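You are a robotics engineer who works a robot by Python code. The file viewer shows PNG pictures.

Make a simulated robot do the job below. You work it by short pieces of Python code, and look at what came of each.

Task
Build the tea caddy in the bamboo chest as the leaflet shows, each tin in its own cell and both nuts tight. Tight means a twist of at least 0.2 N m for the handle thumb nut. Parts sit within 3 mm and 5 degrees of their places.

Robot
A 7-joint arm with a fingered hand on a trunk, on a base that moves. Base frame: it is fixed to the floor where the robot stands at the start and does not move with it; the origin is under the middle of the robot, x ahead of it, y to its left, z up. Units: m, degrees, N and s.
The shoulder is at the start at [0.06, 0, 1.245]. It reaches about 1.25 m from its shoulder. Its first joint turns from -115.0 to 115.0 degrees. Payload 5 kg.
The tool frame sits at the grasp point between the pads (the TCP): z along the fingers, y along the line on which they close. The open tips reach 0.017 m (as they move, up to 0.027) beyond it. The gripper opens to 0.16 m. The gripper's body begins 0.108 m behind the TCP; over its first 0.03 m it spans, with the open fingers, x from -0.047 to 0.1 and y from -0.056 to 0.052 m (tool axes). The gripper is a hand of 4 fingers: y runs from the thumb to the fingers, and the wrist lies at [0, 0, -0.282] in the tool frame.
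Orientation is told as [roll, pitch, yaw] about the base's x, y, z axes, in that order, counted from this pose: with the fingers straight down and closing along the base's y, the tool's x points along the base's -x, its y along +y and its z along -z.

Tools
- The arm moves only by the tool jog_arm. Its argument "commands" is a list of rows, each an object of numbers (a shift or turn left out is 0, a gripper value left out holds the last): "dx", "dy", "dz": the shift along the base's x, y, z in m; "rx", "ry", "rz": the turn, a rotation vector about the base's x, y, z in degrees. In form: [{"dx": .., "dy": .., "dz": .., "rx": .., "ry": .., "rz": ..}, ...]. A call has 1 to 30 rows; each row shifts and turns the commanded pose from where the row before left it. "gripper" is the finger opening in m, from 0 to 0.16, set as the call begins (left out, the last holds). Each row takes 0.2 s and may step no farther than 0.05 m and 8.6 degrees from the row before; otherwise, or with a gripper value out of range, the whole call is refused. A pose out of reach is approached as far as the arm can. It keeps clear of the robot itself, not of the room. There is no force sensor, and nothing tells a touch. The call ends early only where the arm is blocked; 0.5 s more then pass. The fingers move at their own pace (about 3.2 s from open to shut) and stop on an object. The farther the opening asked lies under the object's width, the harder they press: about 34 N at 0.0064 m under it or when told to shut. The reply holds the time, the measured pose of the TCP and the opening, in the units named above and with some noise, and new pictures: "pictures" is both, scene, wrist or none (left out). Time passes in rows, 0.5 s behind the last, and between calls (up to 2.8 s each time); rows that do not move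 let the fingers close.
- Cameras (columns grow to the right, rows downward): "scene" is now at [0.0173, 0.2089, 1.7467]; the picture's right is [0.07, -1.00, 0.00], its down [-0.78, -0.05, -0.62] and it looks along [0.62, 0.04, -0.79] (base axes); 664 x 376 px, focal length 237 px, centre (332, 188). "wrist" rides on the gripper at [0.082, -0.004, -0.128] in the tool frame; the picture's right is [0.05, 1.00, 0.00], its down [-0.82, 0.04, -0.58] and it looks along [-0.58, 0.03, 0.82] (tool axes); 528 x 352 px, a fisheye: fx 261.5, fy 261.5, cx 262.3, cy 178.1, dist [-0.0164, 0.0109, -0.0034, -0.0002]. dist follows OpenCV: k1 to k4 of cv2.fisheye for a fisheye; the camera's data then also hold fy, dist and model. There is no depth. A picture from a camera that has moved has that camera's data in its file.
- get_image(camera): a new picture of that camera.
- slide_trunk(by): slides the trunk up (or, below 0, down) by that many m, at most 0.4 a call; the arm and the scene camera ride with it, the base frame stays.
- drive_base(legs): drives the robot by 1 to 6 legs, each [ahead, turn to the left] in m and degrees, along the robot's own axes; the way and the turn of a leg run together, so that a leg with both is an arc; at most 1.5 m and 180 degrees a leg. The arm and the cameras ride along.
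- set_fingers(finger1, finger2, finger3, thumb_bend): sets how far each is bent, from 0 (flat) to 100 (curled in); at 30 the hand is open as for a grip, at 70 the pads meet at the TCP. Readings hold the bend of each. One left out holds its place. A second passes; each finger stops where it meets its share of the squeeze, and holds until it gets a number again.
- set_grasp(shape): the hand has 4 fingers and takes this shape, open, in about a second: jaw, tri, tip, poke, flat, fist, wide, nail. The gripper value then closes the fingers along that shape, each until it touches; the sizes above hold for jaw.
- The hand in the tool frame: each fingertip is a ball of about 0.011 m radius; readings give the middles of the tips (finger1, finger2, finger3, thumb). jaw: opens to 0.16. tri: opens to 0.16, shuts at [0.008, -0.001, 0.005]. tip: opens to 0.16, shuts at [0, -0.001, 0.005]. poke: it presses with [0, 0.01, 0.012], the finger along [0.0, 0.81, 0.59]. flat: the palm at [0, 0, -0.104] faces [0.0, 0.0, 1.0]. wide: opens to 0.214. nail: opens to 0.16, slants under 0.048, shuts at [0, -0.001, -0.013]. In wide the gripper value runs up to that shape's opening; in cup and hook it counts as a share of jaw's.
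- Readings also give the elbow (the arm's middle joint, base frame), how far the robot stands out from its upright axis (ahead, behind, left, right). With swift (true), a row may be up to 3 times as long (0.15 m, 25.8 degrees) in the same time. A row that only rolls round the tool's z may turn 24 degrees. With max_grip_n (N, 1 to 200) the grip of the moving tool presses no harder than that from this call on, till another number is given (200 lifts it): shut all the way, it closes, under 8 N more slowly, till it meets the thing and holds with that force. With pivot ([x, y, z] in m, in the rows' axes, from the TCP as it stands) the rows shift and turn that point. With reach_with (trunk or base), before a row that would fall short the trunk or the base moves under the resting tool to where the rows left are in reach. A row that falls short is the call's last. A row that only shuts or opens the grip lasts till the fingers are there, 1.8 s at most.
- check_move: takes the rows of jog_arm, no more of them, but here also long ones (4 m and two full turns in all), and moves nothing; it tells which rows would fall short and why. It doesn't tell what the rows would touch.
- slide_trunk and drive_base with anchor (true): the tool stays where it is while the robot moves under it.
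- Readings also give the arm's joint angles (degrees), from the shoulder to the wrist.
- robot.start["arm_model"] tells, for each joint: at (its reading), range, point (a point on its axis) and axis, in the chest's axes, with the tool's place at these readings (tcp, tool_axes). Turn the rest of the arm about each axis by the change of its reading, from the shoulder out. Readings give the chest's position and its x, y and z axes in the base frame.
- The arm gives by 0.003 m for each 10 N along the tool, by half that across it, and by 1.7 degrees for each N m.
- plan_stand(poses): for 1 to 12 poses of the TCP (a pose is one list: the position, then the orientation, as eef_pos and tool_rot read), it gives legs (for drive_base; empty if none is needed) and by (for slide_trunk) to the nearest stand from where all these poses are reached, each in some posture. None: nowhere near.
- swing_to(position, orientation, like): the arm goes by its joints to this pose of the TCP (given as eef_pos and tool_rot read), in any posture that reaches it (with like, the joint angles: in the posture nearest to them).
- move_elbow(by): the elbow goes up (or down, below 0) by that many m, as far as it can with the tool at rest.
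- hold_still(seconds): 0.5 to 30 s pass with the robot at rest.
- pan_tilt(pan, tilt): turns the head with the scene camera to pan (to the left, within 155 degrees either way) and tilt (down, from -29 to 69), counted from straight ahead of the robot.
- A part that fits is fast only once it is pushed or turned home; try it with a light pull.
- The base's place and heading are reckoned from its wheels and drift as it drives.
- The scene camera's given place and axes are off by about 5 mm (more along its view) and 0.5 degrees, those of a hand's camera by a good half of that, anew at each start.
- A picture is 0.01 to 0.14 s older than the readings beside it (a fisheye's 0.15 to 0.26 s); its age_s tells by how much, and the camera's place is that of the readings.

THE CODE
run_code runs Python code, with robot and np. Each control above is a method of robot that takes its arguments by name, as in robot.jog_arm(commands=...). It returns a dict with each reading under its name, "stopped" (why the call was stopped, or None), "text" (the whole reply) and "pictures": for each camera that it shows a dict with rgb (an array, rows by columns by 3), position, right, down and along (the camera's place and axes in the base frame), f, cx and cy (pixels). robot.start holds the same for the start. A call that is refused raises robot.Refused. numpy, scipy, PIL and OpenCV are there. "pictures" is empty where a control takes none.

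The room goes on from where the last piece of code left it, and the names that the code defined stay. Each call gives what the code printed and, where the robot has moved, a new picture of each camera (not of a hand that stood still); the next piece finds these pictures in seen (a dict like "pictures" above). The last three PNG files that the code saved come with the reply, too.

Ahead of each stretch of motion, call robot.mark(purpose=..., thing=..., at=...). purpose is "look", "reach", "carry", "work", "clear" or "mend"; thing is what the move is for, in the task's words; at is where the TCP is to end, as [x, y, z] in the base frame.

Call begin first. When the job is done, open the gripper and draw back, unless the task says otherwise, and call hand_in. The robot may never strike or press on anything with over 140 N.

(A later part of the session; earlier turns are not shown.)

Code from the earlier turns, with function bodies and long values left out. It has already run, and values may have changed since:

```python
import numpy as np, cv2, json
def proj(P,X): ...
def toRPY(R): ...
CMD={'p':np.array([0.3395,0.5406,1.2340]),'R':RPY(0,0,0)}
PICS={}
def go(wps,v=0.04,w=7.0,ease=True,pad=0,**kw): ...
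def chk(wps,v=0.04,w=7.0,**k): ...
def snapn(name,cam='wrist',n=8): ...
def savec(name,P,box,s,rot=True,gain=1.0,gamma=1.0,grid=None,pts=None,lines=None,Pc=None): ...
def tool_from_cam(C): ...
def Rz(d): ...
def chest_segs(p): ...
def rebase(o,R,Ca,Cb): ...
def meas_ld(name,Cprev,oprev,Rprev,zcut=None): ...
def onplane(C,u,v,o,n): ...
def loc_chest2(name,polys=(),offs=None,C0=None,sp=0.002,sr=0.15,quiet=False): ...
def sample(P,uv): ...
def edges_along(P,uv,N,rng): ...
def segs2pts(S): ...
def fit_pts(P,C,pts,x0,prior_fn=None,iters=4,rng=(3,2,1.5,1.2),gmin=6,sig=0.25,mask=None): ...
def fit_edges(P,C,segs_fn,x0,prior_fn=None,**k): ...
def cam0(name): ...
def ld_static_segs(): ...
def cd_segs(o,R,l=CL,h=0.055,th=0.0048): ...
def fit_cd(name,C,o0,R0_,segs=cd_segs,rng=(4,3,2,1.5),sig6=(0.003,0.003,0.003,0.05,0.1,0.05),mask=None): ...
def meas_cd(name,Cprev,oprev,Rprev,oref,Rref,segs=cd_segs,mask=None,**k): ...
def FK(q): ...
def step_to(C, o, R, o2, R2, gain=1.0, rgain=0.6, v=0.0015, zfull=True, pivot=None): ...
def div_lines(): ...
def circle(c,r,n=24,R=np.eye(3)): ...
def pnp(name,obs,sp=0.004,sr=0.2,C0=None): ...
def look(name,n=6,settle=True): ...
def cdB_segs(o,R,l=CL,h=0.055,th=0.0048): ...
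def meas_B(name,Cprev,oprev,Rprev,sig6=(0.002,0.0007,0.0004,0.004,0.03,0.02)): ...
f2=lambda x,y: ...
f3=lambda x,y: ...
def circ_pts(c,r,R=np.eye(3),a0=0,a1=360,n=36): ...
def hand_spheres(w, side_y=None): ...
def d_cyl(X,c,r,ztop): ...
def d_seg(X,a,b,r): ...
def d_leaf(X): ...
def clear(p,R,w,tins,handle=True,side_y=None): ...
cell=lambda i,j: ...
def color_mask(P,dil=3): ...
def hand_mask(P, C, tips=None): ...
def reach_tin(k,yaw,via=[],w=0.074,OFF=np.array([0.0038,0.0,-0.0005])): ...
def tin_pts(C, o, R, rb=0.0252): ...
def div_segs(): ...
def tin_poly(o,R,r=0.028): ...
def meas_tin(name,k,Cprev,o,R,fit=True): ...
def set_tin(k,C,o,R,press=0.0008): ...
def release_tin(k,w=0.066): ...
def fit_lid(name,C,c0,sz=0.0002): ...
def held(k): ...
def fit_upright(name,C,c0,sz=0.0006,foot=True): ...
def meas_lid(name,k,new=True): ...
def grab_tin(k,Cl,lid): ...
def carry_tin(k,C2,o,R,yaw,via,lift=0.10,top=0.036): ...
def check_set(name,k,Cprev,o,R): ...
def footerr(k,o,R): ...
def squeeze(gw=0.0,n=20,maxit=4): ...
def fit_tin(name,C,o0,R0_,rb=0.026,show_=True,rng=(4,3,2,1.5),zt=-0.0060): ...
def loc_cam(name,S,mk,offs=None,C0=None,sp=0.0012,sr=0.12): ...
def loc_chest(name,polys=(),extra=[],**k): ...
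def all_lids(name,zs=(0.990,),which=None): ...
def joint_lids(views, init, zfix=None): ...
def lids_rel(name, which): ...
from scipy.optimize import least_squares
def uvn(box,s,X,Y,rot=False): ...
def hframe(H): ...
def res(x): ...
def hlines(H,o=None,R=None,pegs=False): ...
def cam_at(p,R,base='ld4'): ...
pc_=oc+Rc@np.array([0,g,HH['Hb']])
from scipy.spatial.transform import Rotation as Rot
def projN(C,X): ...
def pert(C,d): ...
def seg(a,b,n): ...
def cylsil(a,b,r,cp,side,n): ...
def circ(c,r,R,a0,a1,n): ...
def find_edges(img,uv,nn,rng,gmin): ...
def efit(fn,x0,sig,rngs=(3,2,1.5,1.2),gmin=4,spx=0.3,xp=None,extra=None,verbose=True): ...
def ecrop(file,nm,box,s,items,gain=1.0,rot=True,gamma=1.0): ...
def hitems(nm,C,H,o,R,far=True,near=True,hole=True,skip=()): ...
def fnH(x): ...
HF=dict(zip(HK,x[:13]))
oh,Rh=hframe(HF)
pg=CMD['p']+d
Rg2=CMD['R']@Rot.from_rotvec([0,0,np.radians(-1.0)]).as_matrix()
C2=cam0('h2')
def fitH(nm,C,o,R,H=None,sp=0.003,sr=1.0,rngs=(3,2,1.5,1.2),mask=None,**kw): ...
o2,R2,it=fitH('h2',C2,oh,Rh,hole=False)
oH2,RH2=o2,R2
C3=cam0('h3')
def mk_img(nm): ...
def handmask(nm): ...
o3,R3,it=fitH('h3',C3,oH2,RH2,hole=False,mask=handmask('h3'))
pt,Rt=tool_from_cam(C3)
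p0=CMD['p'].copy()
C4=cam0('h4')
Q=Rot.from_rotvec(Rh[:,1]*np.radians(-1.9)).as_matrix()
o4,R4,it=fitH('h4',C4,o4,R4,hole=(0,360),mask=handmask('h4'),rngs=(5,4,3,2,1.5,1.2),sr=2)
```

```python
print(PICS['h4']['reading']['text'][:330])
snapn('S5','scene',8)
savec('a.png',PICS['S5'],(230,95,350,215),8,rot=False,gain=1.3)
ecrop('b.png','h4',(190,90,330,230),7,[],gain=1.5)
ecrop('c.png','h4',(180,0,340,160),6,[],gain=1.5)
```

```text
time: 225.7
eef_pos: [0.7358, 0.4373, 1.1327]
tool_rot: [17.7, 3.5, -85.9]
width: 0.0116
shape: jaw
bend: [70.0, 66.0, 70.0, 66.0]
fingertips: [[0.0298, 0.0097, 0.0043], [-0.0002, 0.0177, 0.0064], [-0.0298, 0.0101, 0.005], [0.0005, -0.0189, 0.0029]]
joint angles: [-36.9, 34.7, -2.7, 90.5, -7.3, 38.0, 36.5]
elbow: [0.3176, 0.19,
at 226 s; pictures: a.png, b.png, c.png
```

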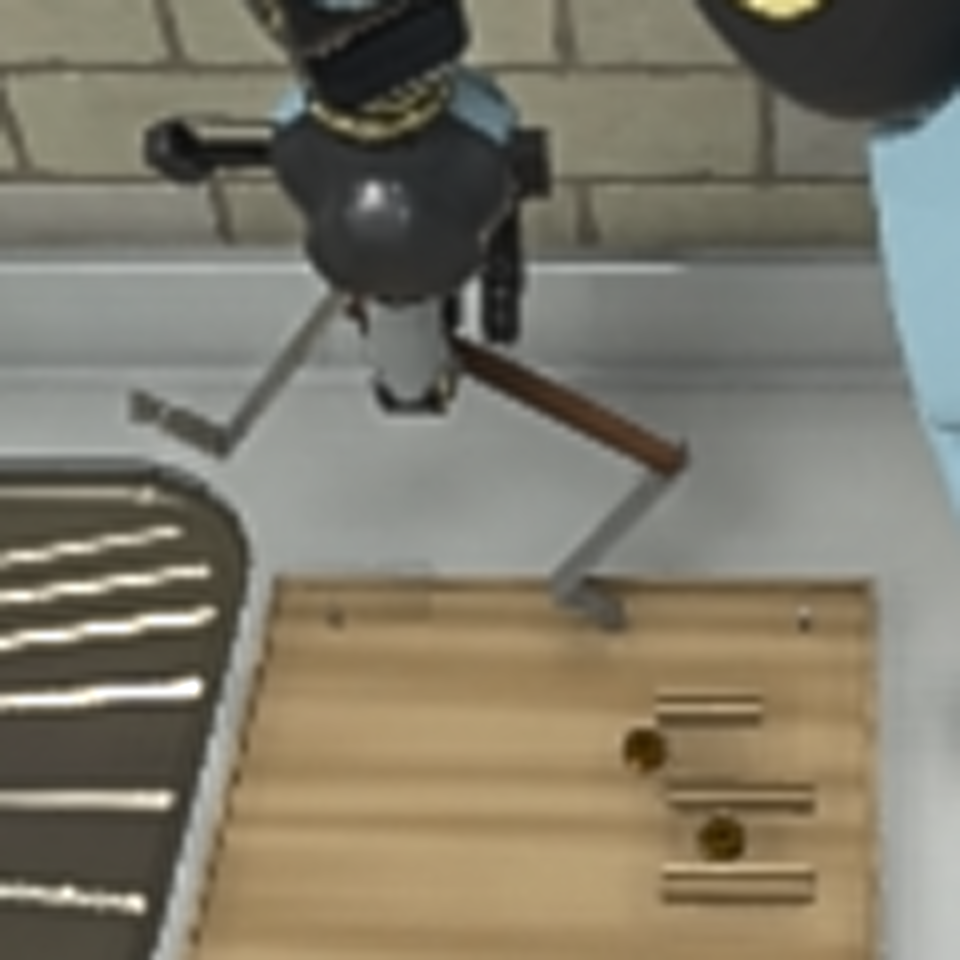

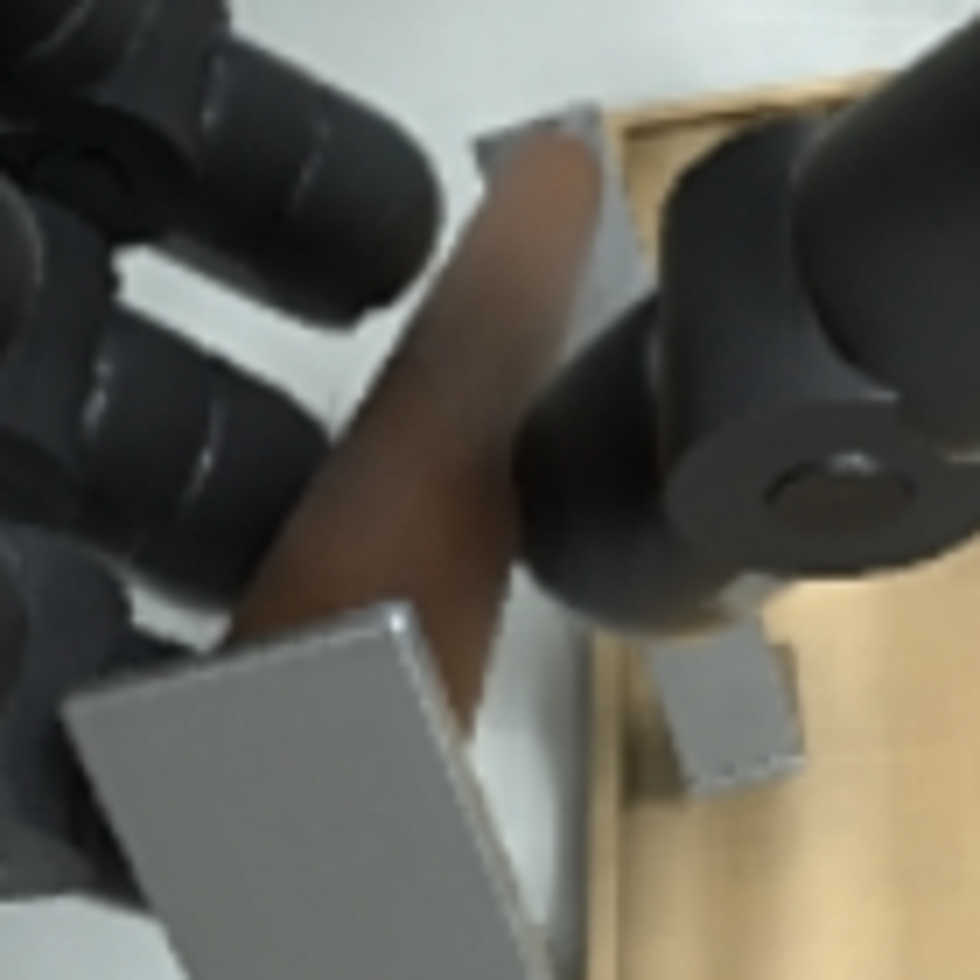

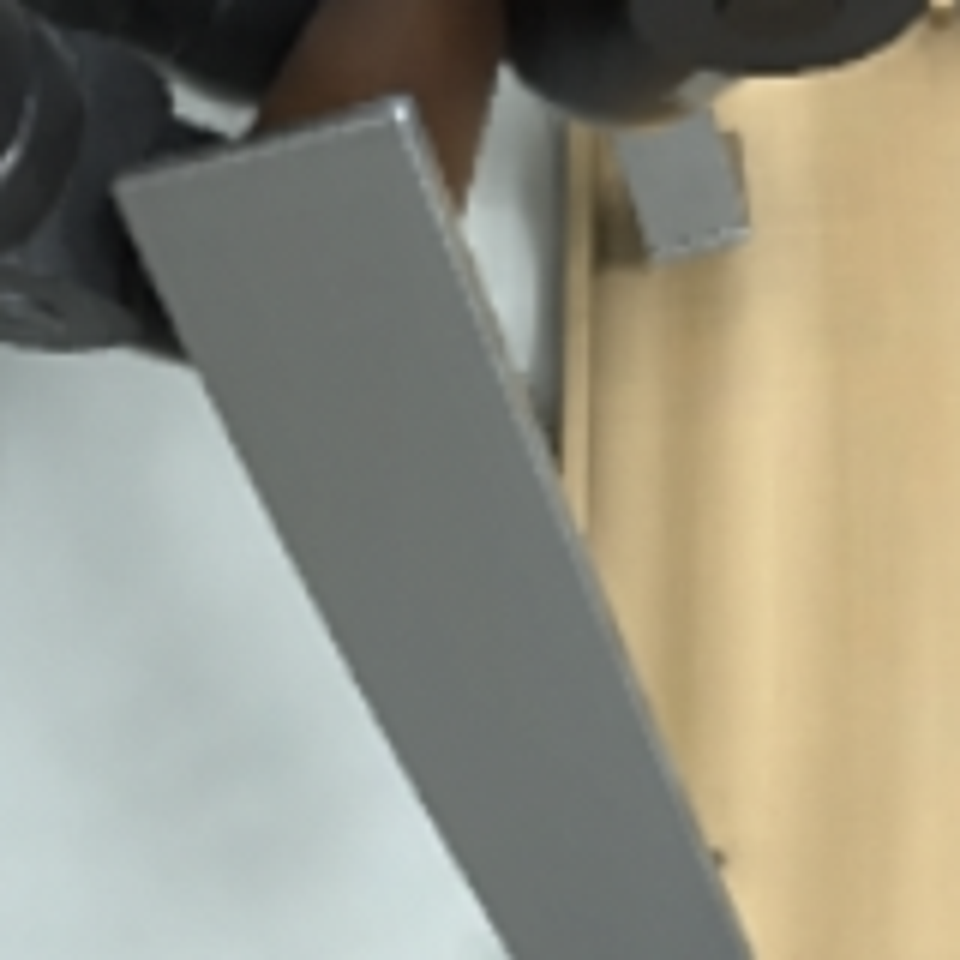

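```python
look('h5',settle=False)
C5=cam0('h5')
H=HF;hw,t,Lu,Lf,Ht,Hb=[H[k] for k in('hw','t','Lu','Lf','Ht','Hb')]
bc=(180,0,340,160);bb_=(190,90,330,230)
ob=[((hw,Lu,Ht),uvn(bc,6,112,186,True)),((-hw,Lu,Ht),uvn(bc,6,398,105,True)),((hw,-Lu,Ht),uvn(bb_,7,472,140,True)),((-hw,-Lu,Ht),uvn(bb_,7,597,103,True)),
    ((hw,-Lu+t,0),uvn(bb_,7,692,797,True)),((-hw,-Lu+t,0),uvn(bb_,7,806,765,True))]
def pose6(x): return x[:3],Rot.from_rotvec(x[3:]).as_matrix()
def rs(x):
    o,R=pose6(x);out=[(projN(C4,o+R@np.array(X))[0]-uv) for X,uv in ob]
    return np.concatenate(out)
Ri=Rh@Rot.from_rotvec([np.radians(33),0,0]).as_matrix();pt,Rt=tool_from_cam(C4)
oi=pt-Ri@np.array([0,0.047,Hb])
s=least_squares(rs,np.r_[oi,Rot.from_matrix(Ri).as_rotvec()]);o5,R5=pose6(s.x);print(np.round(s.fun,1))
def items5(nm,C,o,R):
    cp=R.T@(C['position']-o);rb=H['rb']
    d={'nu+':seg((hw,Lu,0.072),(hw,Lu,0.108),12),'nu-':seg((-hw,Lu-t,0.075),(-hw,Lu-t,0.105),12),'nt':seg((-hw+0.001,Lu,Ht),(hw-0.001,Lu,Ht),12),
       'b1':cylsil((0,-0.095,Hb),(0,0.02,Hb),rb,cp,1,12),'b2':cylsil((0,-0.095,Hb),(0,-0.02,Hb),rb,cp,-1,8),'b2b':cylsil((0,0.075,Hb),(0,0.098,Hb),rb,cp,-1,8),
       'fut':seg((-hw+0.002,-Lu,Ht),(hw-0.002,-Lu,Ht),6),'fub':seg((-hw+0.002,-Lu+t,0),(hw-0.002,-Lu+t,0),6),'fu+':seg((hw,-Lu+t,0.002),(hw,-Lu+t,0.025),6),'fu-':seg((-hw,-Lu,0.012),(-hw,-Lu,0.028),4),'fu-2':seg((-hw,-Lu,0.11),(-hw,-Lu,0.124),3)}
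    return [(nm,C,o+X@R.T,T@R.T,k) for k,(X,T) in d.items()]
def mv(x,o,R,piv):
    Q=Rot.from_rotvec(np.radians(x[3:6])).as_matrix();p=o+R@np.array(piv)
    return p+Q@(o-p)+x[:3],Q@R
x,sd,M=efit(lambda x:items5('h5',C5,*mv(x,o5,R5,(0,0.047,Hb))),np.zeros(6),[0.004]*3+[2]*3,rngs=(4,3,2,1.5,1.2))
print(np.round(x,4),np.round(sd,4))
o5,R5=mv(x,o5,R5,(0,0.047,Hb))
pt,Rt=tool_from_cam(C5)
print('euler zxy',Rot.from_matrix(R5).as_euler('ZXY',degrees=True))
print('pinch in handle',R5.T@(pt+Rt@np.array([0,0,0.005])-o5))
print('bar in tool',Rt.T@R5[:,1])
tips=np.array(PICS['h5']['reading']['fingertips']);print(tips,(pt+tips@Rt.T-o5)@R5-[0,0,Hb])
for X in[(hw,-Lf,0),(-hw,-Lf,0),(0,-Lu,0),(0,Lf,0)]:print(X,o5+R5@np.array(X))
ecrop('a.png','h5',(180,0,340,230),5,items5('h5',C5,o5,R5),gain=1.5)
savec('b.png',PICS['S5'],(230,95,350,215),8,rot=False,gain=1.3,lines=hlines(HF,o5,R5))
```

```text
[-0.1  0.6  0.  -0.6  0.1 -0.   0.3  0.3 -0.3  0.  -0.1 -0.3]
h5/nu+ 12/12 0.04~0.29 | h5/nu- 11/12 0.05~0.34 | h5/nt 11/12 -0.12~0.25 | h5/b1 11/12 0.32~0.48 | h5/b2 8/8 -0.28~0.29 | h5/b2b 8/8 0.68~0.75 | h5/fut 6/6 0.06~0.13 | h5/fub 6/6 -0.81~0.62 | h5/fu+ 6/6 -0.09~0.18 | h5/fu- 4/4 0.10~0.31 | h5/fu-2 3/3 0.02~0.95
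[-0.0018  0.001   0.0026  0.2582 -0.537  -0.5491] [0.0001 0.0001 0.0002 0.0356 0.0652 0.0783]
euler zxy [11.9689 41.616   1.1045]
pinch in handle [0.0008 0.0499 0.1179]
bar in tool [ 0.7795  0.0913 -0.6197]
[[ 0.0298  0.0097  0.0043]
 [-0.0002  0.0177  0.0064]
 [-0.0298  0.0101  0.005 ]
 [ 0.0005 -0.0189  0.0029]] [[ 0.014   0.0744 -0.0138]
 [ 0.0177  0.0504  0.0057]
 [ 0.0058  0.0275  0.0221]
 [-0.0175  0.0498 -0.0049]]
(np.float64(0.010828486777888557), np.float64(-0.15180816513691556), 0) [0.7645 0.3668 0.9053]
(np.float64(-0.010828486777888557), np.float64(-0.15180816513691556), 0) [0.7433 0.362  0.9056]
(0, np.float64(-0.1032499811044065), 0) [0.7464 0.3999 0.9377]
(0, np.float64(0.15180816513691556), 0) [0.7068 0.5865 1.1071]
at 226 s; pictures: a.png, b.png
```

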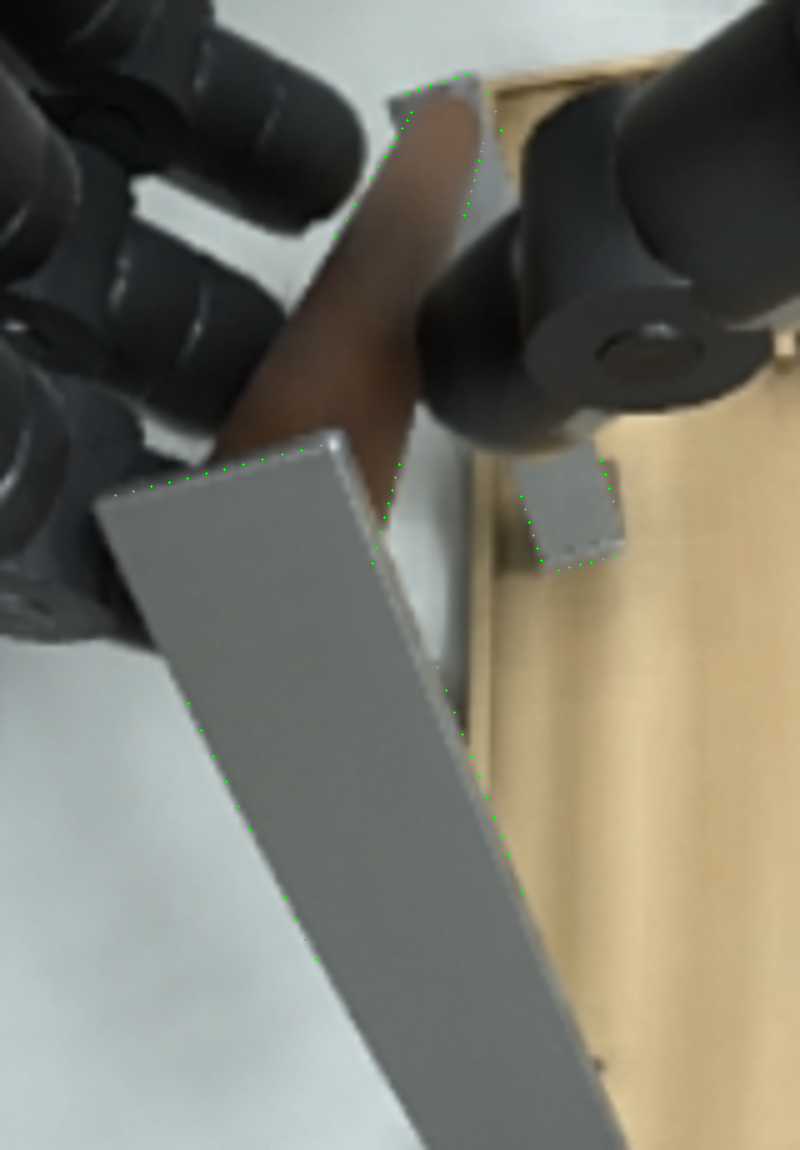

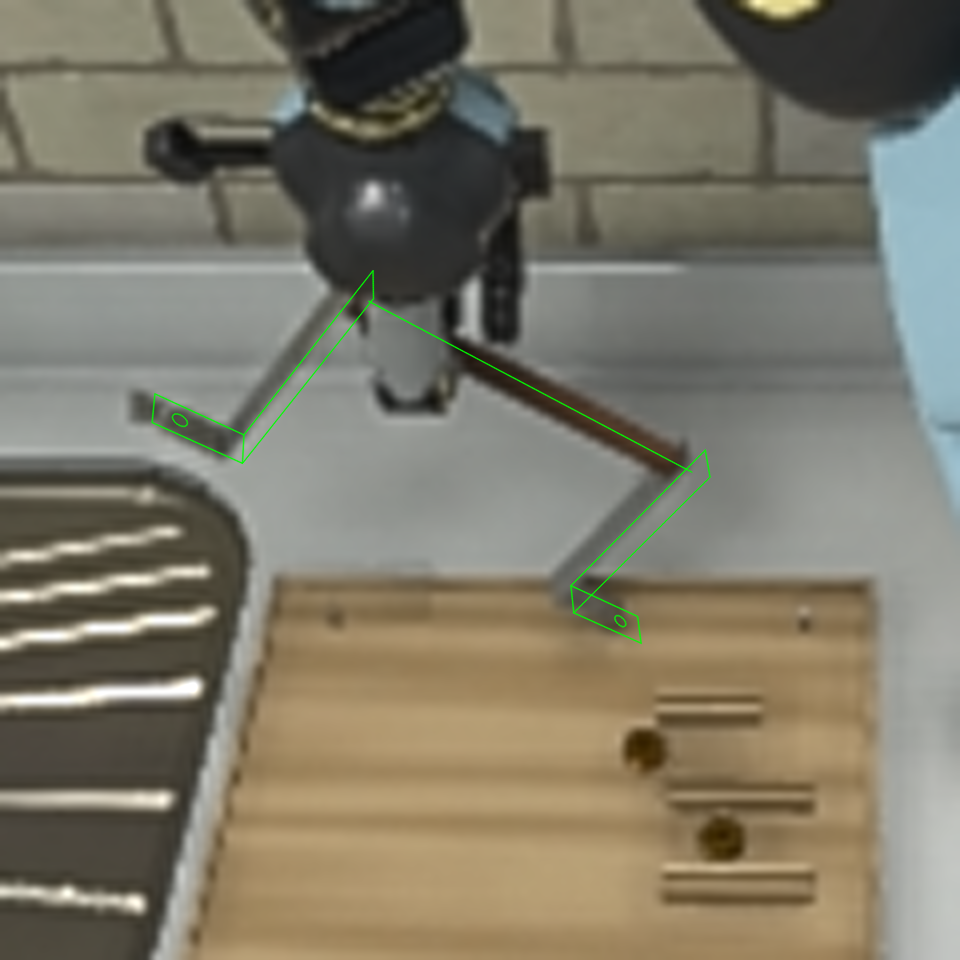

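```python
foot=o5+R5@np.array([0,-Lf,0])
tgt=np.array([0.727,0.246,0.9056])
Q=Rz(-8.5) if np.allclose(Rz(90)@[1,0,0],[0,1,0]) else None
p0=CMD['p'].copy();R0_=CMD['R'].copy()
off=pt-p0
p1=tgt+Q@(pt-foot)-off+[0,0,0.02]
R1=Q@R0_
print(p0,p1)
# final pose test
Rfin=Rz(3.5)@R5.T@R0_;pfin=tgt+Rz(3.5)@R5.T@(pt-foot)-off
print(pfin,toRPY(Rfin))
chk([(p0+[0,0,0.02],R0_),(p1,R1),(pfin,Rfin)])
robot.mark(purpose='mend',thing='handle',at=pfin.tolist())
r=go([(p0+[0,0,0.018],R0_),(p0+[-0.003,-0.02,0.024],R0_),(p1,R1)],v=0.012,w=2)
look('h6')
C6=cam0('h6')
o6,R6=rebase(o5,R5,C5,C6)
ecrop('a.png','h6',(180,0,340,230),5,items5('h6',C6,o6,R6),gain=1.5)
print(PICS['h6']['reading']['text'][:260])
```

```text
[0.7366 0.4354 1.132 ] [0.7203 0.3182 1.1521]
[0.7099 0.4502 1.0268] [ 25.8849 -37.2965 -97.0527]
6 every row is in reach
fingertips at the last pose, as now bent (base frame): [[0.723, 0.474, 1.01], [0.727, 0.45, 1.029], [0.717, 0.426, 1.046], [0.692, 0.447, 1.019]]
t 228.5 pos [0.7199, 0.3209, 1.1526] rot [17.8, 3.7, -94.2] w 0.0113 | err mm [-0.4  2.7  0.5] | q [-32.9, 26.8, -5.9, 101.7, -6.7, 34.8, 37.7] | stopped None
time: 229.0
eef_pos: [0.7201, 0.3214, 1.1527]
tool_rot: [17.8, 3.5, -94.2]
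width: 0.0113
shape: jaw
bend: [70.0, 67.0, 70.0, 66.0]
fingertips: [[0.0298, 0.0097, 0.0043], [0.0002, 0.0159, 0.0071], [-0.0298, 0.0101, 0.005], [-0.0004, -0.0202, 0.0038]]
joint angl
at 229 s; pictures: scene, wrist, a.png
```

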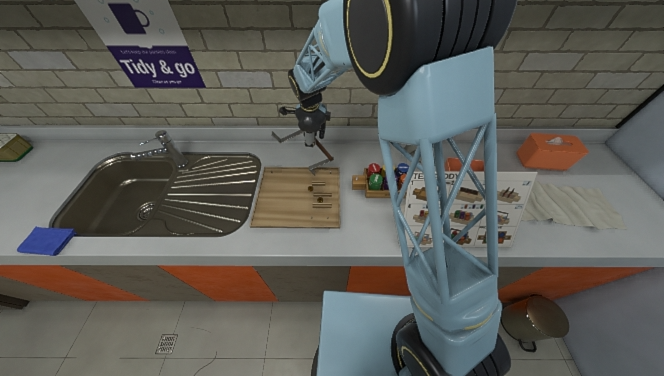

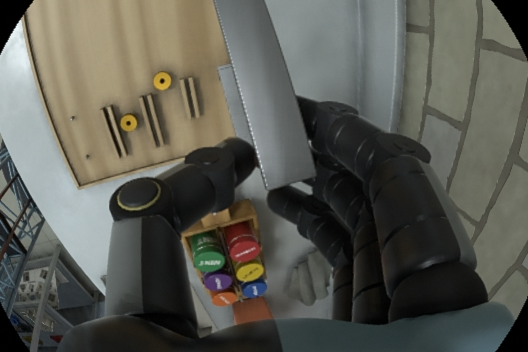

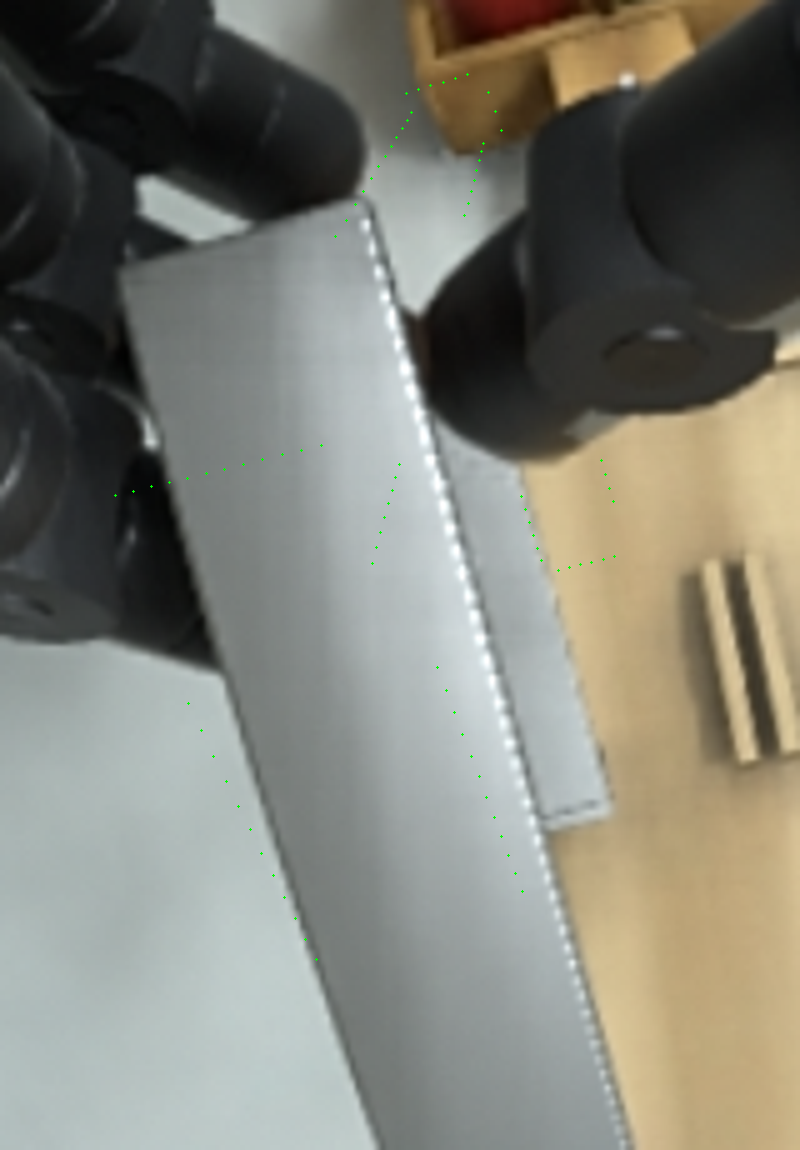

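```python
snapn('S6','scene',8)
savec('a.png',PICS['S6'],(250,95,370,215),8,rot=False,gain=1.3)
ecrop('b.png','h6',(200,50,340,200),7,[],gain=1.3)
look('h7',settle=False)
print(np.abs(np.asarray(PICS['h7']['rgb'],float)-np.asarray(PICS['h6']['rgb'],float))[0:200,200:330].mean())
```

```text
0.36576280445777454
at 229 s; pictures: a.png, b.png
```

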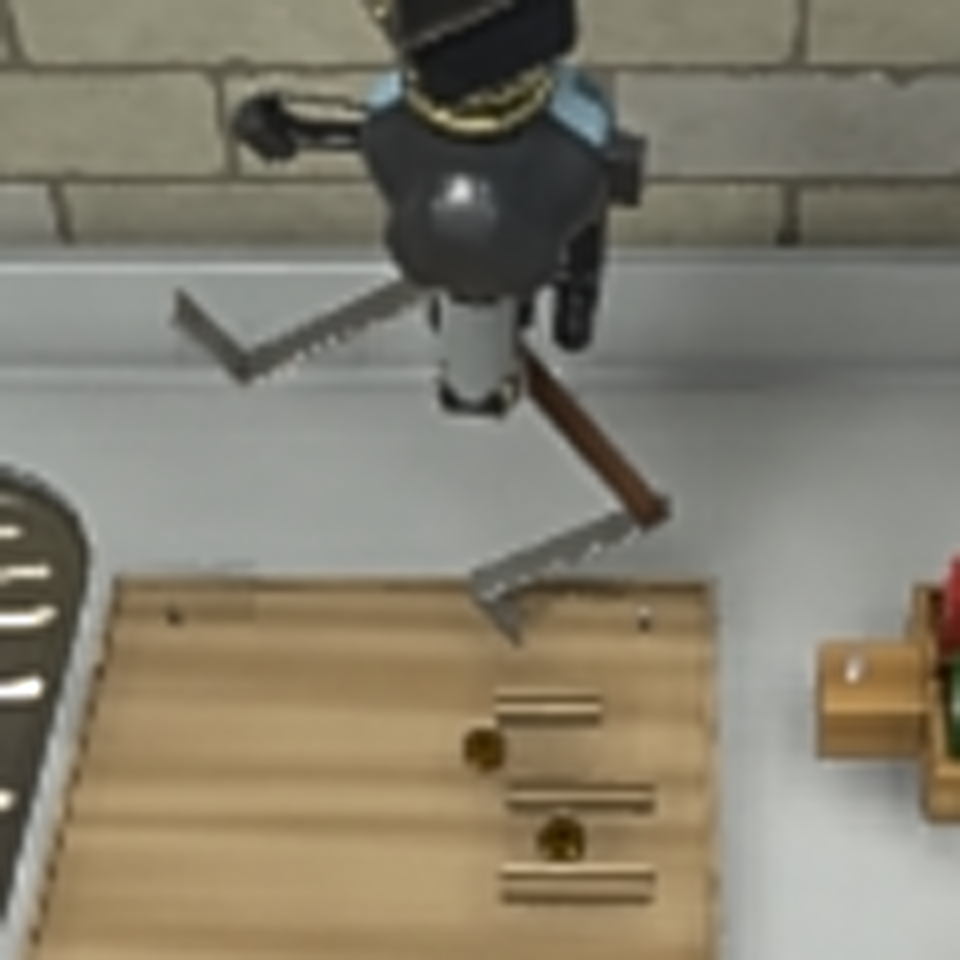

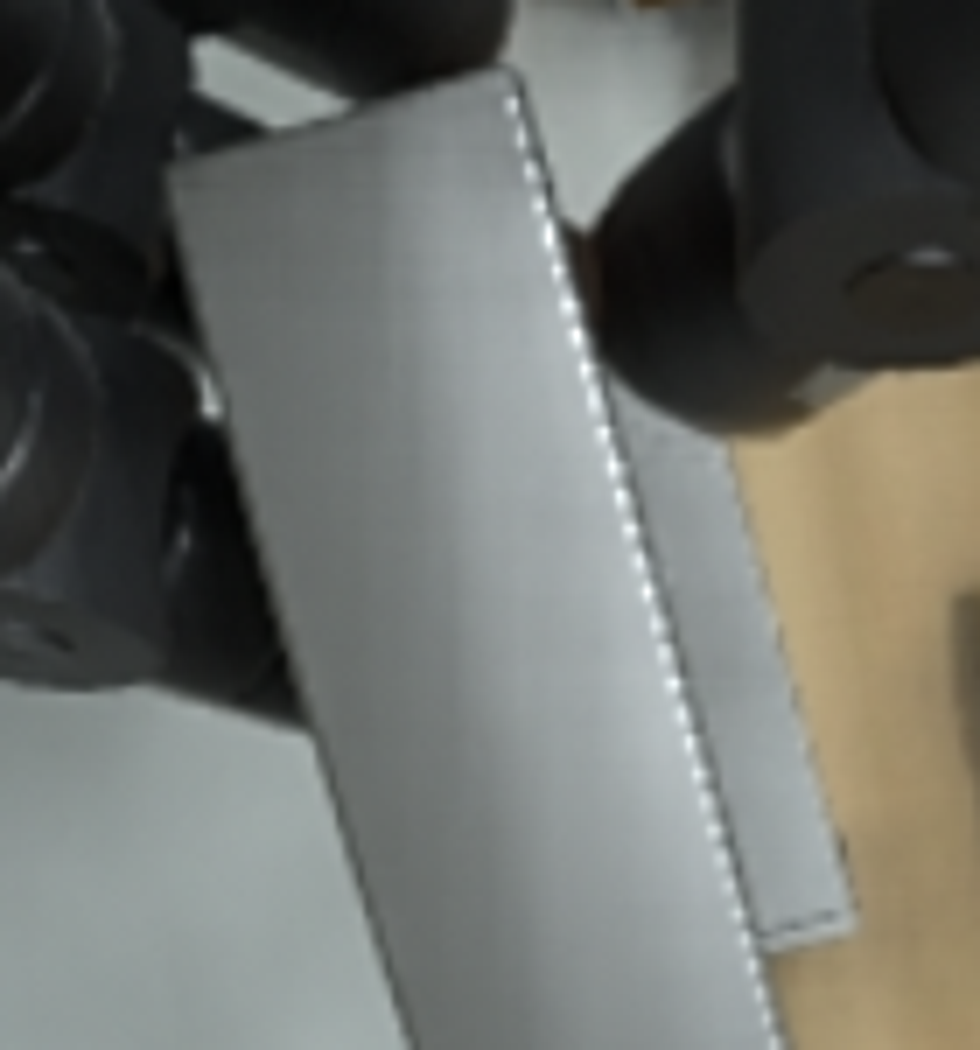

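```python
C7=cam0('h7');pt,Rt=tool_from_cam(C7)
bq=(200,50,340,200)
ob=[((hw,Lu,Ht),uvn(bq,7,166,172,True)),((-hw,Lu,Ht),uvn(bq,7,513,63,True)),((-hw,-Lu+t,0),uvn(bq,7,858,925,True))]
# scene offset from S5
s5=(230,95,350,215);s6=(250,95,370,215)
sp5=[((0,Lf,0),uvn(s5,8,135,403)),((0,Lu,0),uvn(s5,8,226,447)),((0,-Lu+t,0),uvn(s5,8,560,592)),((0,-Lu,Hb),uvn(s5,8,682,462))]
offs=np.array([np.array(uv)-np.ravel(proj(PICS['S5'],o5+R5@np.array(X))) for X,uv in sp5]);print(offs);so=offs.mean(0)
sp6=[((0,Lf,0),uvn(s6,8,177,303)),((0,Lu,0),uvn(s6,8,244,370)),((0,-Lu+t,0),uvn(s6,8,474,588)),((0,-Lu,Hb),uvn(s6,8,657,515))]
pinch=pt+Rt@np.array([0,-0.002,0.0053])
def ex(o,R): return np.concatenate([(np.ravel(proj(PICS['S6'],o+R@np.array(X)))+so-uv)/0.6 for X,uv in sp6]+[(o+R@np.array([0,0.0499,Hb])-pinch)/0.002])
def rs(x):
    o,R=pose6(x);return np.concatenate([(projN(C7,o+R@np.array(X))[0]-uv)/0.7 for X,uv in ob]+[ex(o,R)])
Ri=R6@Rot.from_rotvec([np.radians(20),0,0]).as_matrix();oi=pt-Ri@np.array([0,0.05,Hb])
s=least_squares(rs,np.r_[oi,Rot.from_matrix(Ri).as_rotvec()]);o7,R7=pose6(s.x);print(np.round(s.fun,1))
def items7(nm,C,o,R):
    d={'nu+':seg((hw,Lu,0.055),(hw,Lu,0.085),12),'nu-':seg((-hw,Lu-t*0.3,0.055),(-hw,Lu-t*0.3,0.125),20),'nt':seg((-hw+0.001,Lu,Ht),(hw-0.001,Lu,Ht),12),'nu+2':seg((hw,Lu,0.112),(hw,Lu,0.125),5),
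       'fub':seg((-hw+0.001,-Lu+t,0),(0.002,-Lu+t,0),4),'fu-':seg((-hw,-Lu,0.015),(-hw,-Lu,0.07),12)}
    return [(nm,C,o+X@R.T,T@R.T,k) for k,(X,T) in d.items()]
x,sd,M=efit(lambda x:items7('h7',C7,*mv(x,o7,R7,(0,0.047,Hb))),np.zeros(6),[0.004]*3+[2]*3,rngs=(4,3,2,1.5,1.2),extra=lambda x:ex(*mv(x,o7,R7,(0,0.047,Hb))))
print(np.round(x,4),np.round(sd,4))
o7,R7=mv(x,o7,R7,(0,0.047,Hb))
print('euler zxy',Rot.from_matrix(R7).as_euler('ZXY',degrees=True))
print('pinch in handle',R7.T@(pt+Rt@np.array([0,0,0.005])-o7))
print('bar in tool',Rt.T@R7[:,1],'x in tool',Rt.T@R7[:,0])
tips=np.array(PICS['h7']['reading']['fingertips']);print((pt+tips@Rt.T-o7)@R7-[0,0,Hb])
for X in[(hw,-Lf,0),(-hw,-Lf,0),(0,-Lu,0),(0,Lf,0)]:print(np.round(X,3),o7+R7@np.array(X))
ecrop('a.png','h7',(180,0,340,230),5,items7('h7',C7,o7,R7),gain=1.3)
```

```text
[[-2.4483 -1.4881]
 [-2.2789 -1.085 ]
 [-1.1964 -1.4576]
 [-2.2589 -2.0162]]
[ 1.2  0.5 -0.9 -0.5 -0.4 -0.6  0.6  1.   0.5  0.1  0.4 -0.2  0.9 -0.   0.3  0.1 -0.4]
h7/nu+ 12/12 0.01~0.09 | h7/nu- 20/20 0.02~0.14 | h7/nt 12/12 -0.02~0.35 | h7/nu+2 5/5 -0.07~0.28 | h7/fub 4/4 -0.04~0.07 | h7/fu- 12/12 0.10~0.30
[ 0.0012 -0.0011 -0.0017  0.3436 -0.04    0.2933] [0.0001 0.0001 0.0002 0.0577 0.0372 0.0623]
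euler zxy [17.0396 61.0275 -9.9256]
pinch in handle [0.0005 0.0531 0.1185]
bar in tool [ 0.504   0.0943 -0.8586] x in tool [0.219  0.9476 0.2326]
[[ 0.016   0.0696 -0.0206]
 [ 0.0161  0.0529  0.0047]
 [ 0.0035  0.039   0.029 ]
 [-0.019   0.052  -0.0043]]
[ 0.011 -0.152  0.   ] [0.755  0.3293 0.912 ]
[-0.011 -0.152  0.   ] [0.7337 0.3262 0.9102]
[ 0.    -0.103  0.   ] [0.7375 0.3503 0.9536]
[0.    0.152 0.   ] [0.7013 0.4684 1.1767]
at 229 s; pictures: a.png
```

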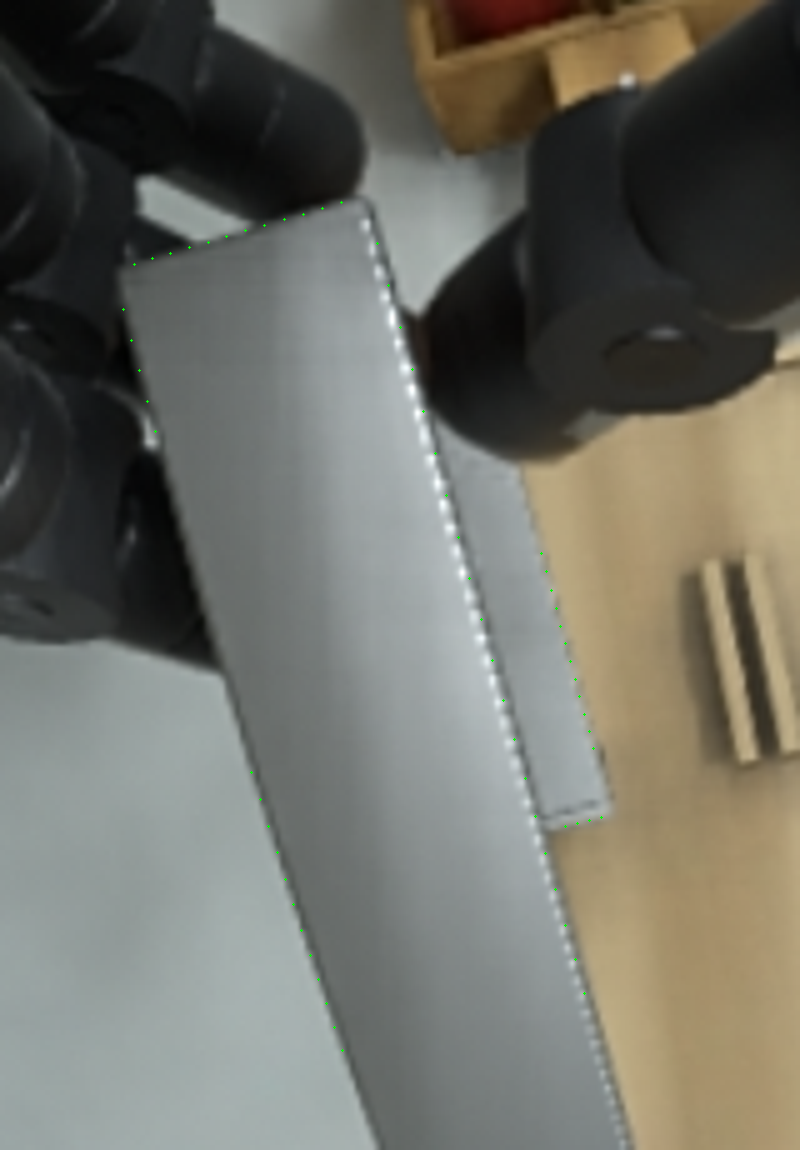

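```python
def Rx_(a): return Rot.from_rotvec([np.radians(a),0,0]).as_matrix()
pin_h=R7.T@(pt+Rt@np.array([0,-0.002,0.0053])-o7)      # pinch in handle frame
Rel0=R7.T@Rt
ax=(pt+tips[1]@Rt.T-pt-tips[3]@Rt.T)@R7;ax/=np.linalg.norm(ax);print(ax,pin_h)
dR=CMD['R']@Rt.T
OFFp=np.array([0.0036,0.0005,0.0003])
tgt=np.array([0.724,0.240,0.9054]);psi=3.5
def arcpose(phi,back,dz=0.0,dr=0.0,tg=None):
    tg=tgt if tg is None else tg
    Rhh=Rz(psi)@Rx_(phi)
    v=pin_h-np.array([0,-Lf,0]);v=v*(1-dr/np.linalg.norm(v))
    pp=tg+Rhh@v+[0,0,dz]
    Rtt=Rhh@Rot.from_rotvec(ax*np.radians(back)).as_matrix()@Rel0
    return pp-Rtt@np.array([0,-0.002,0.0053])-OFFp,dR@Rtt
for phi,back in[(61,0),(52,8),(43,15),(35,16),(20,16),(0,16)]:
    p,R=arcpose(phi,back);print(phi,p,toRPY(R),'bar in tool',R.T@(Rz(psi)@Rx_(phi))[:,1])
wps=[arcpose(61,0,0.008),arcpose(61,0,-0.001)]+[arcpose(phi,min(16,(61-phi)*0.8),0,0.0012) for phi in np.arange(57,-1,-4.75)]
chk(wps)
```

```text
[0.9683 0.0241 0.2485] [-0.0014  0.0527  0.1178]
61 [0.72   0.2353 1.1466] [ 13.4485   2.2783 -99.3246] bar in tool [ 0.5071  0.0942 -0.8567]
52 [0.7176 0.2723 1.1444] [ 15.2316   1.3729 -98.0196] bar in tool [ 0.622   0.0845 -0.7785]
43 [0.7152 0.3086 1.1363] [ 16.797   -0.5954 -96.7202] bar in tool [ 0.7126  0.075  -0.6975]
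35 [0.7133 0.3399 1.1244] [ 18.1576  -7.497  -96.6283] bar in tool [ 0.7247  0.0731 -0.6852]
20 [0.71   0.3932 1.0909] [ 20.9355 -22.2564 -97.3906] bar in tool [ 0.7245  0.0722 -0.6855]
0 [0.7067 0.4473 1.027 ] [  25.8466  -41.8277 -100.0934] bar in tool [ 0.7243  0.0711 -0.6858]
7 every row is in reach
fingertips at the last pose, as now bent (base frame): [[0.721, 0.468, 1.007], [0.723, 0.445, 1.028], [0.713, 0.424, 1.047], [0.689, 0.443, 1.018]]
at 229 s; pictures: scene, wrist
```

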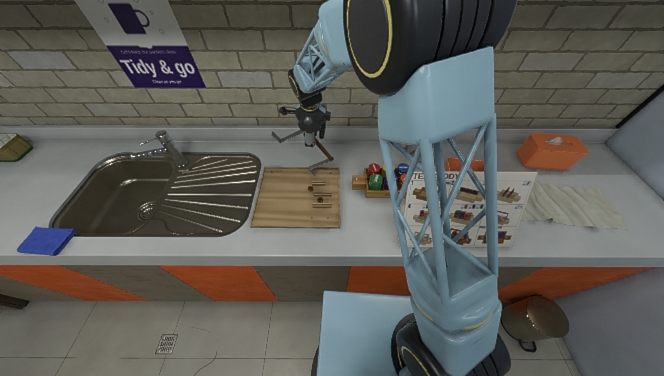

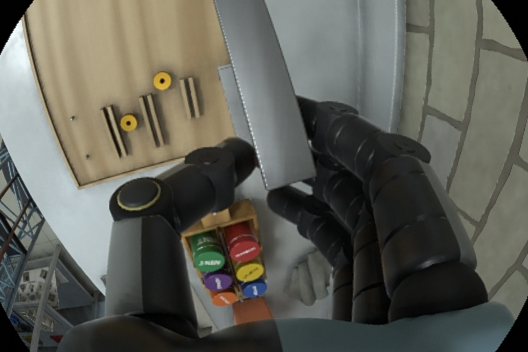

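```python
robot.mark(purpose='mend',thing='handle',at=arcpose(0,16)[0].tolist())
r=go([arcpose(61,0,0.007)],v=0.010,w=1.0)
r=go([arcpose(61,0,-0.0012)],v=0.003)
wps=[arcpose(phi,min(16,(61-phi)*0.8),0,0.0012) for phi in np.arange(58,33,-3.0)]
r=go(wps,v=0.012,w=3)
look('h8')
C8=cam0('h8');pt8,Rt8=tool_from_cam(C8)
R8=Rz(psi)@Rx_(34);o8=pt8+Rt8@np.array([0,-0.002,0.0053])-R8@pin_h
ecrop('a.png','h8',(180,0,340,230),5,items5('h8',C8,o8,R8),gain=1.3)
snapn('S8','scene',8)
savec('b.png',PICS['S8'],(240,95,360,215),8,rot=False,gain=1.3)
print(PICS['h8']['reading']['text'][:260])
```

```text
t 231.5 pos [0.72, 0.2371, 1.1533] rot [13.6, 2.1, -99.4] w 0.0113 | err mm [ 0.   1.8 -0.3] | q [-26.7, 25.1, -6.3, 103.3, -3.9, 39.0, 33.7] | stopped None
t 232.6 pos [0.7185, 0.2375, 1.1475] rot [13.6, 2.1, -99.4] w 0.0113 | err mm [-1.5  2.2  2.1] | q [-26.8, 25.6, -6.3, 103.7, -3.9, 38.2, 33.8] | stopped None
t 235.2 pos [0.7135, 0.3457, 1.1228] rot [18.4, -8.6, -96.7] w 0.0113 | err mm [0.4 2.5 1.2] | q [-42.9, 33.3, -11.2, 95.9, -17.4, 44.0, 51.1] | stopped None
time: 235.7
eef_pos: [0.7133, 0.346, 1.1227]
tool_rot: [18.4, -8.6, -96.7]
width: 0.0113
shape: jaw
bend: [70.0, 67.0, 70.0, 66.0]
fingertips: [[0.0298, 0.0097, 0.0043], [0.0002, 0.0159, 0.0071], [-0.0298, 0.0101, 0.005], [-0.0004, -0.0202, 0.0038]]
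joint angl
at 236 s; pictures: scene, wrist, a.png, b.png
```

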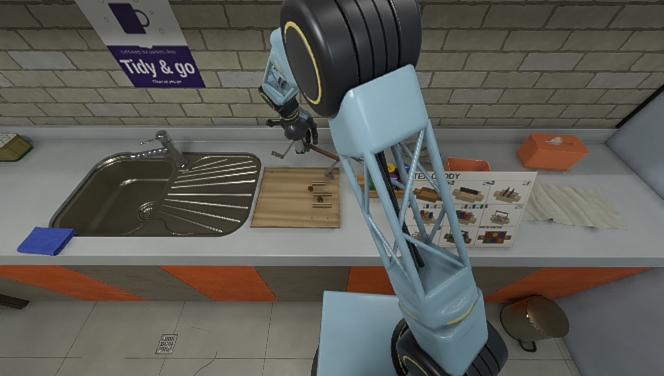

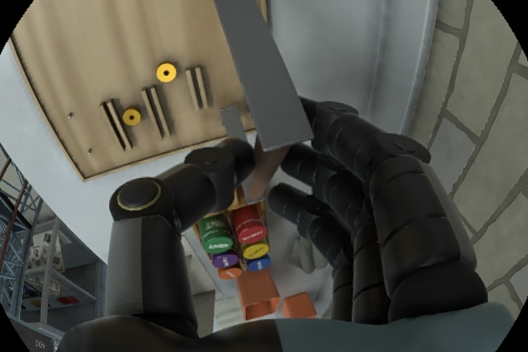

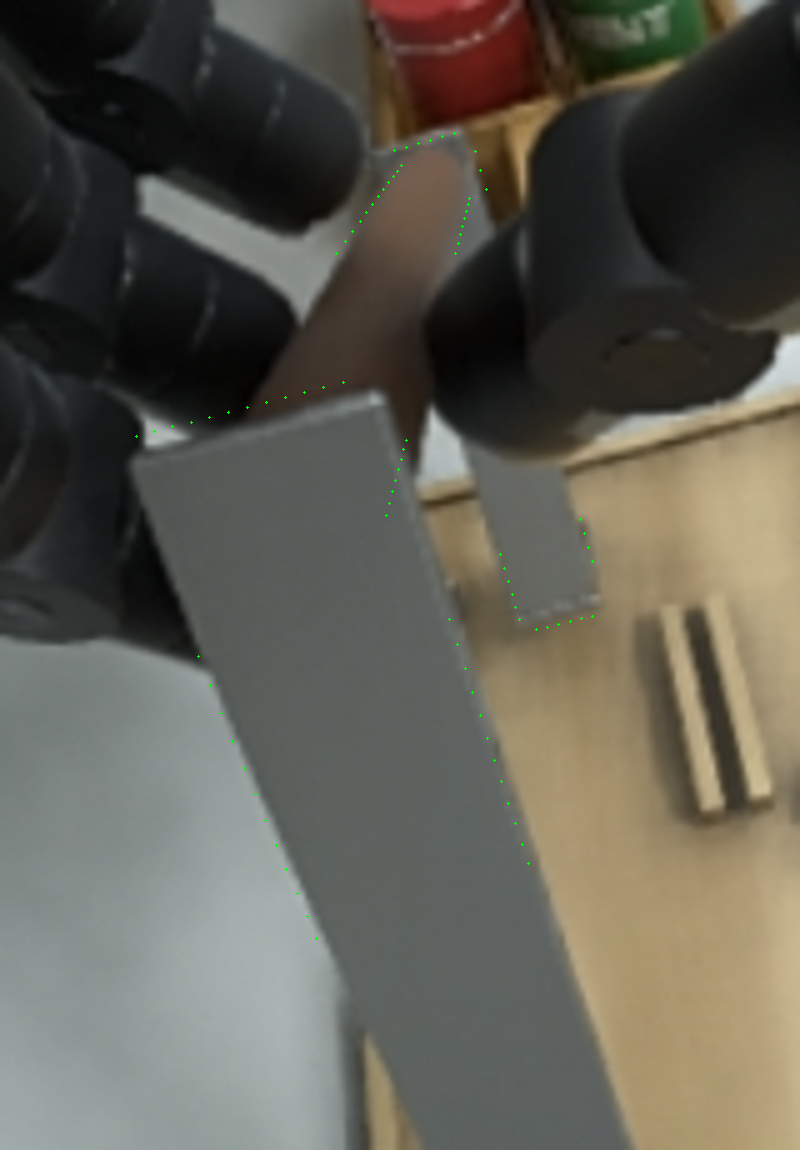

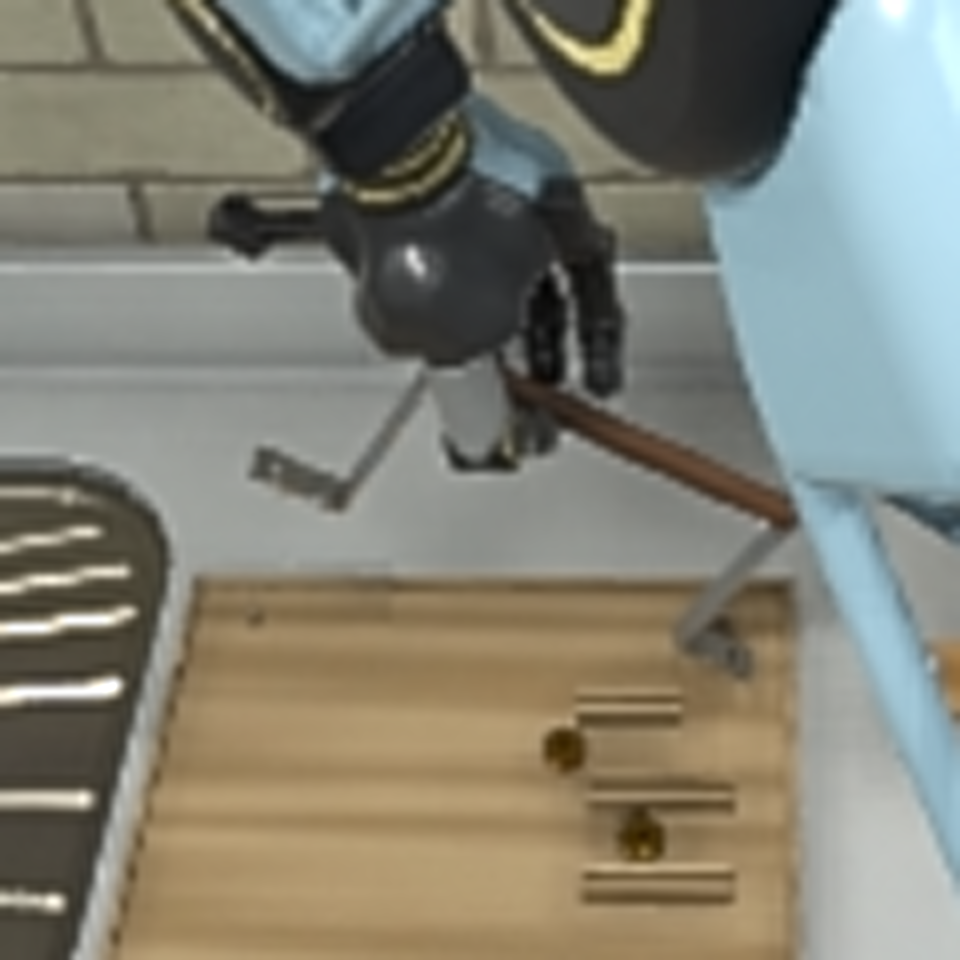

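```python
bq=(180,0,340,230)
ob=[((hw,Lu,Ht),uvn(bq,5,130,463,True)),((-hw,Lu,Ht),uvn(bq,5,381,399,True)),((hw,-Lu,Ht),uvn(bq,5,371,152,True)),((-hw,-Lu,Ht),uvn(bq,5,461,128,True)),
    ((hw,-Lu+t,0),uvn(bq,5,520,624,True)),((-hw,-Lu+t,0),uvn(bq,5,600,606,True))]
def rs(x):
    o,R=pose6(x);return np.concatenate([(projN(C8,o+R@np.array(X))[0]-uv) for X,uv in ob])
s=least_squares(rs,np.r_[o8,Rot.from_matrix(R8).as_rotvec()]);o8,R8=pose6(s.x)
x,sd,M=efit(lambda x:items5('h8',C8,*mv(x,o8,R8,(0,0.047,Hb))),np.zeros(6),[0.004]*3+[2]*3,rngs=(4,3,2,1.5,1.2))
o8,R8=mv(x,o8,R8,(0,0.047,Hb))
print('euler zxy',Rot.from_matrix(R8).as_euler('ZXY',degrees=True))
print('pinch in handle',R8.T@(pt8+Rt8@np.array([0,-0.002,0.0053])-o8))
print('bar in tool',Rt8.T@R8[:,1],'true-cmd',pt8-CMD['p'])
for X in[(hw,-Lf,0),(-hw,-Lf,0),(0,-Lu,0),(0,Lf,0)]:print(np.round(X,3),o8+R8@np.array(X))
ecrop('a.png','h8',(180,0,340,230),5,items5('h8',C8,o8,R8),gain=1.3)
```

```text
h8/nu+ 12/12 0.08~0.33 | h8/nu- 12/12 0.22~0.45 | h8/nt 12/12 -0.22~0.44 | h8/b1 11/12 0.34~0.29 | h8/b2 7/8 -0.23~0.52 | h8/b2b 6/8 0.85~0.31 | h8/fut 6/6 -0.23~0.16 | h8/fub 6/6 -0.49~0.66 | h8/fu+ 6/6 0.12~0.43 | h8/fu- 4/4 -0.67~0.80 | h8/fu-2 3/3 0.63~0.12
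euler zxy [ 3.9651 33.2352 -0.7265]
pinch in handle [-0.0002  0.0507  0.118 ]
bar in tool [ 0.7308  0.063  -0.6797] true-cmd [ 0.0044  0.0009 -0.0001]
[ 0.011 -0.152  0.   ] [0.7369 0.2396 0.9063]
[-0.011 -0.152  0.   ] [0.7153 0.2383 0.9061]
[ 0.    -0.103  0.   ] [0.7233 0.2795 0.9328]
[0.    0.152 0.   ] [0.7085 0.4923 1.0726]
at 236 s; pictures: a.png
```

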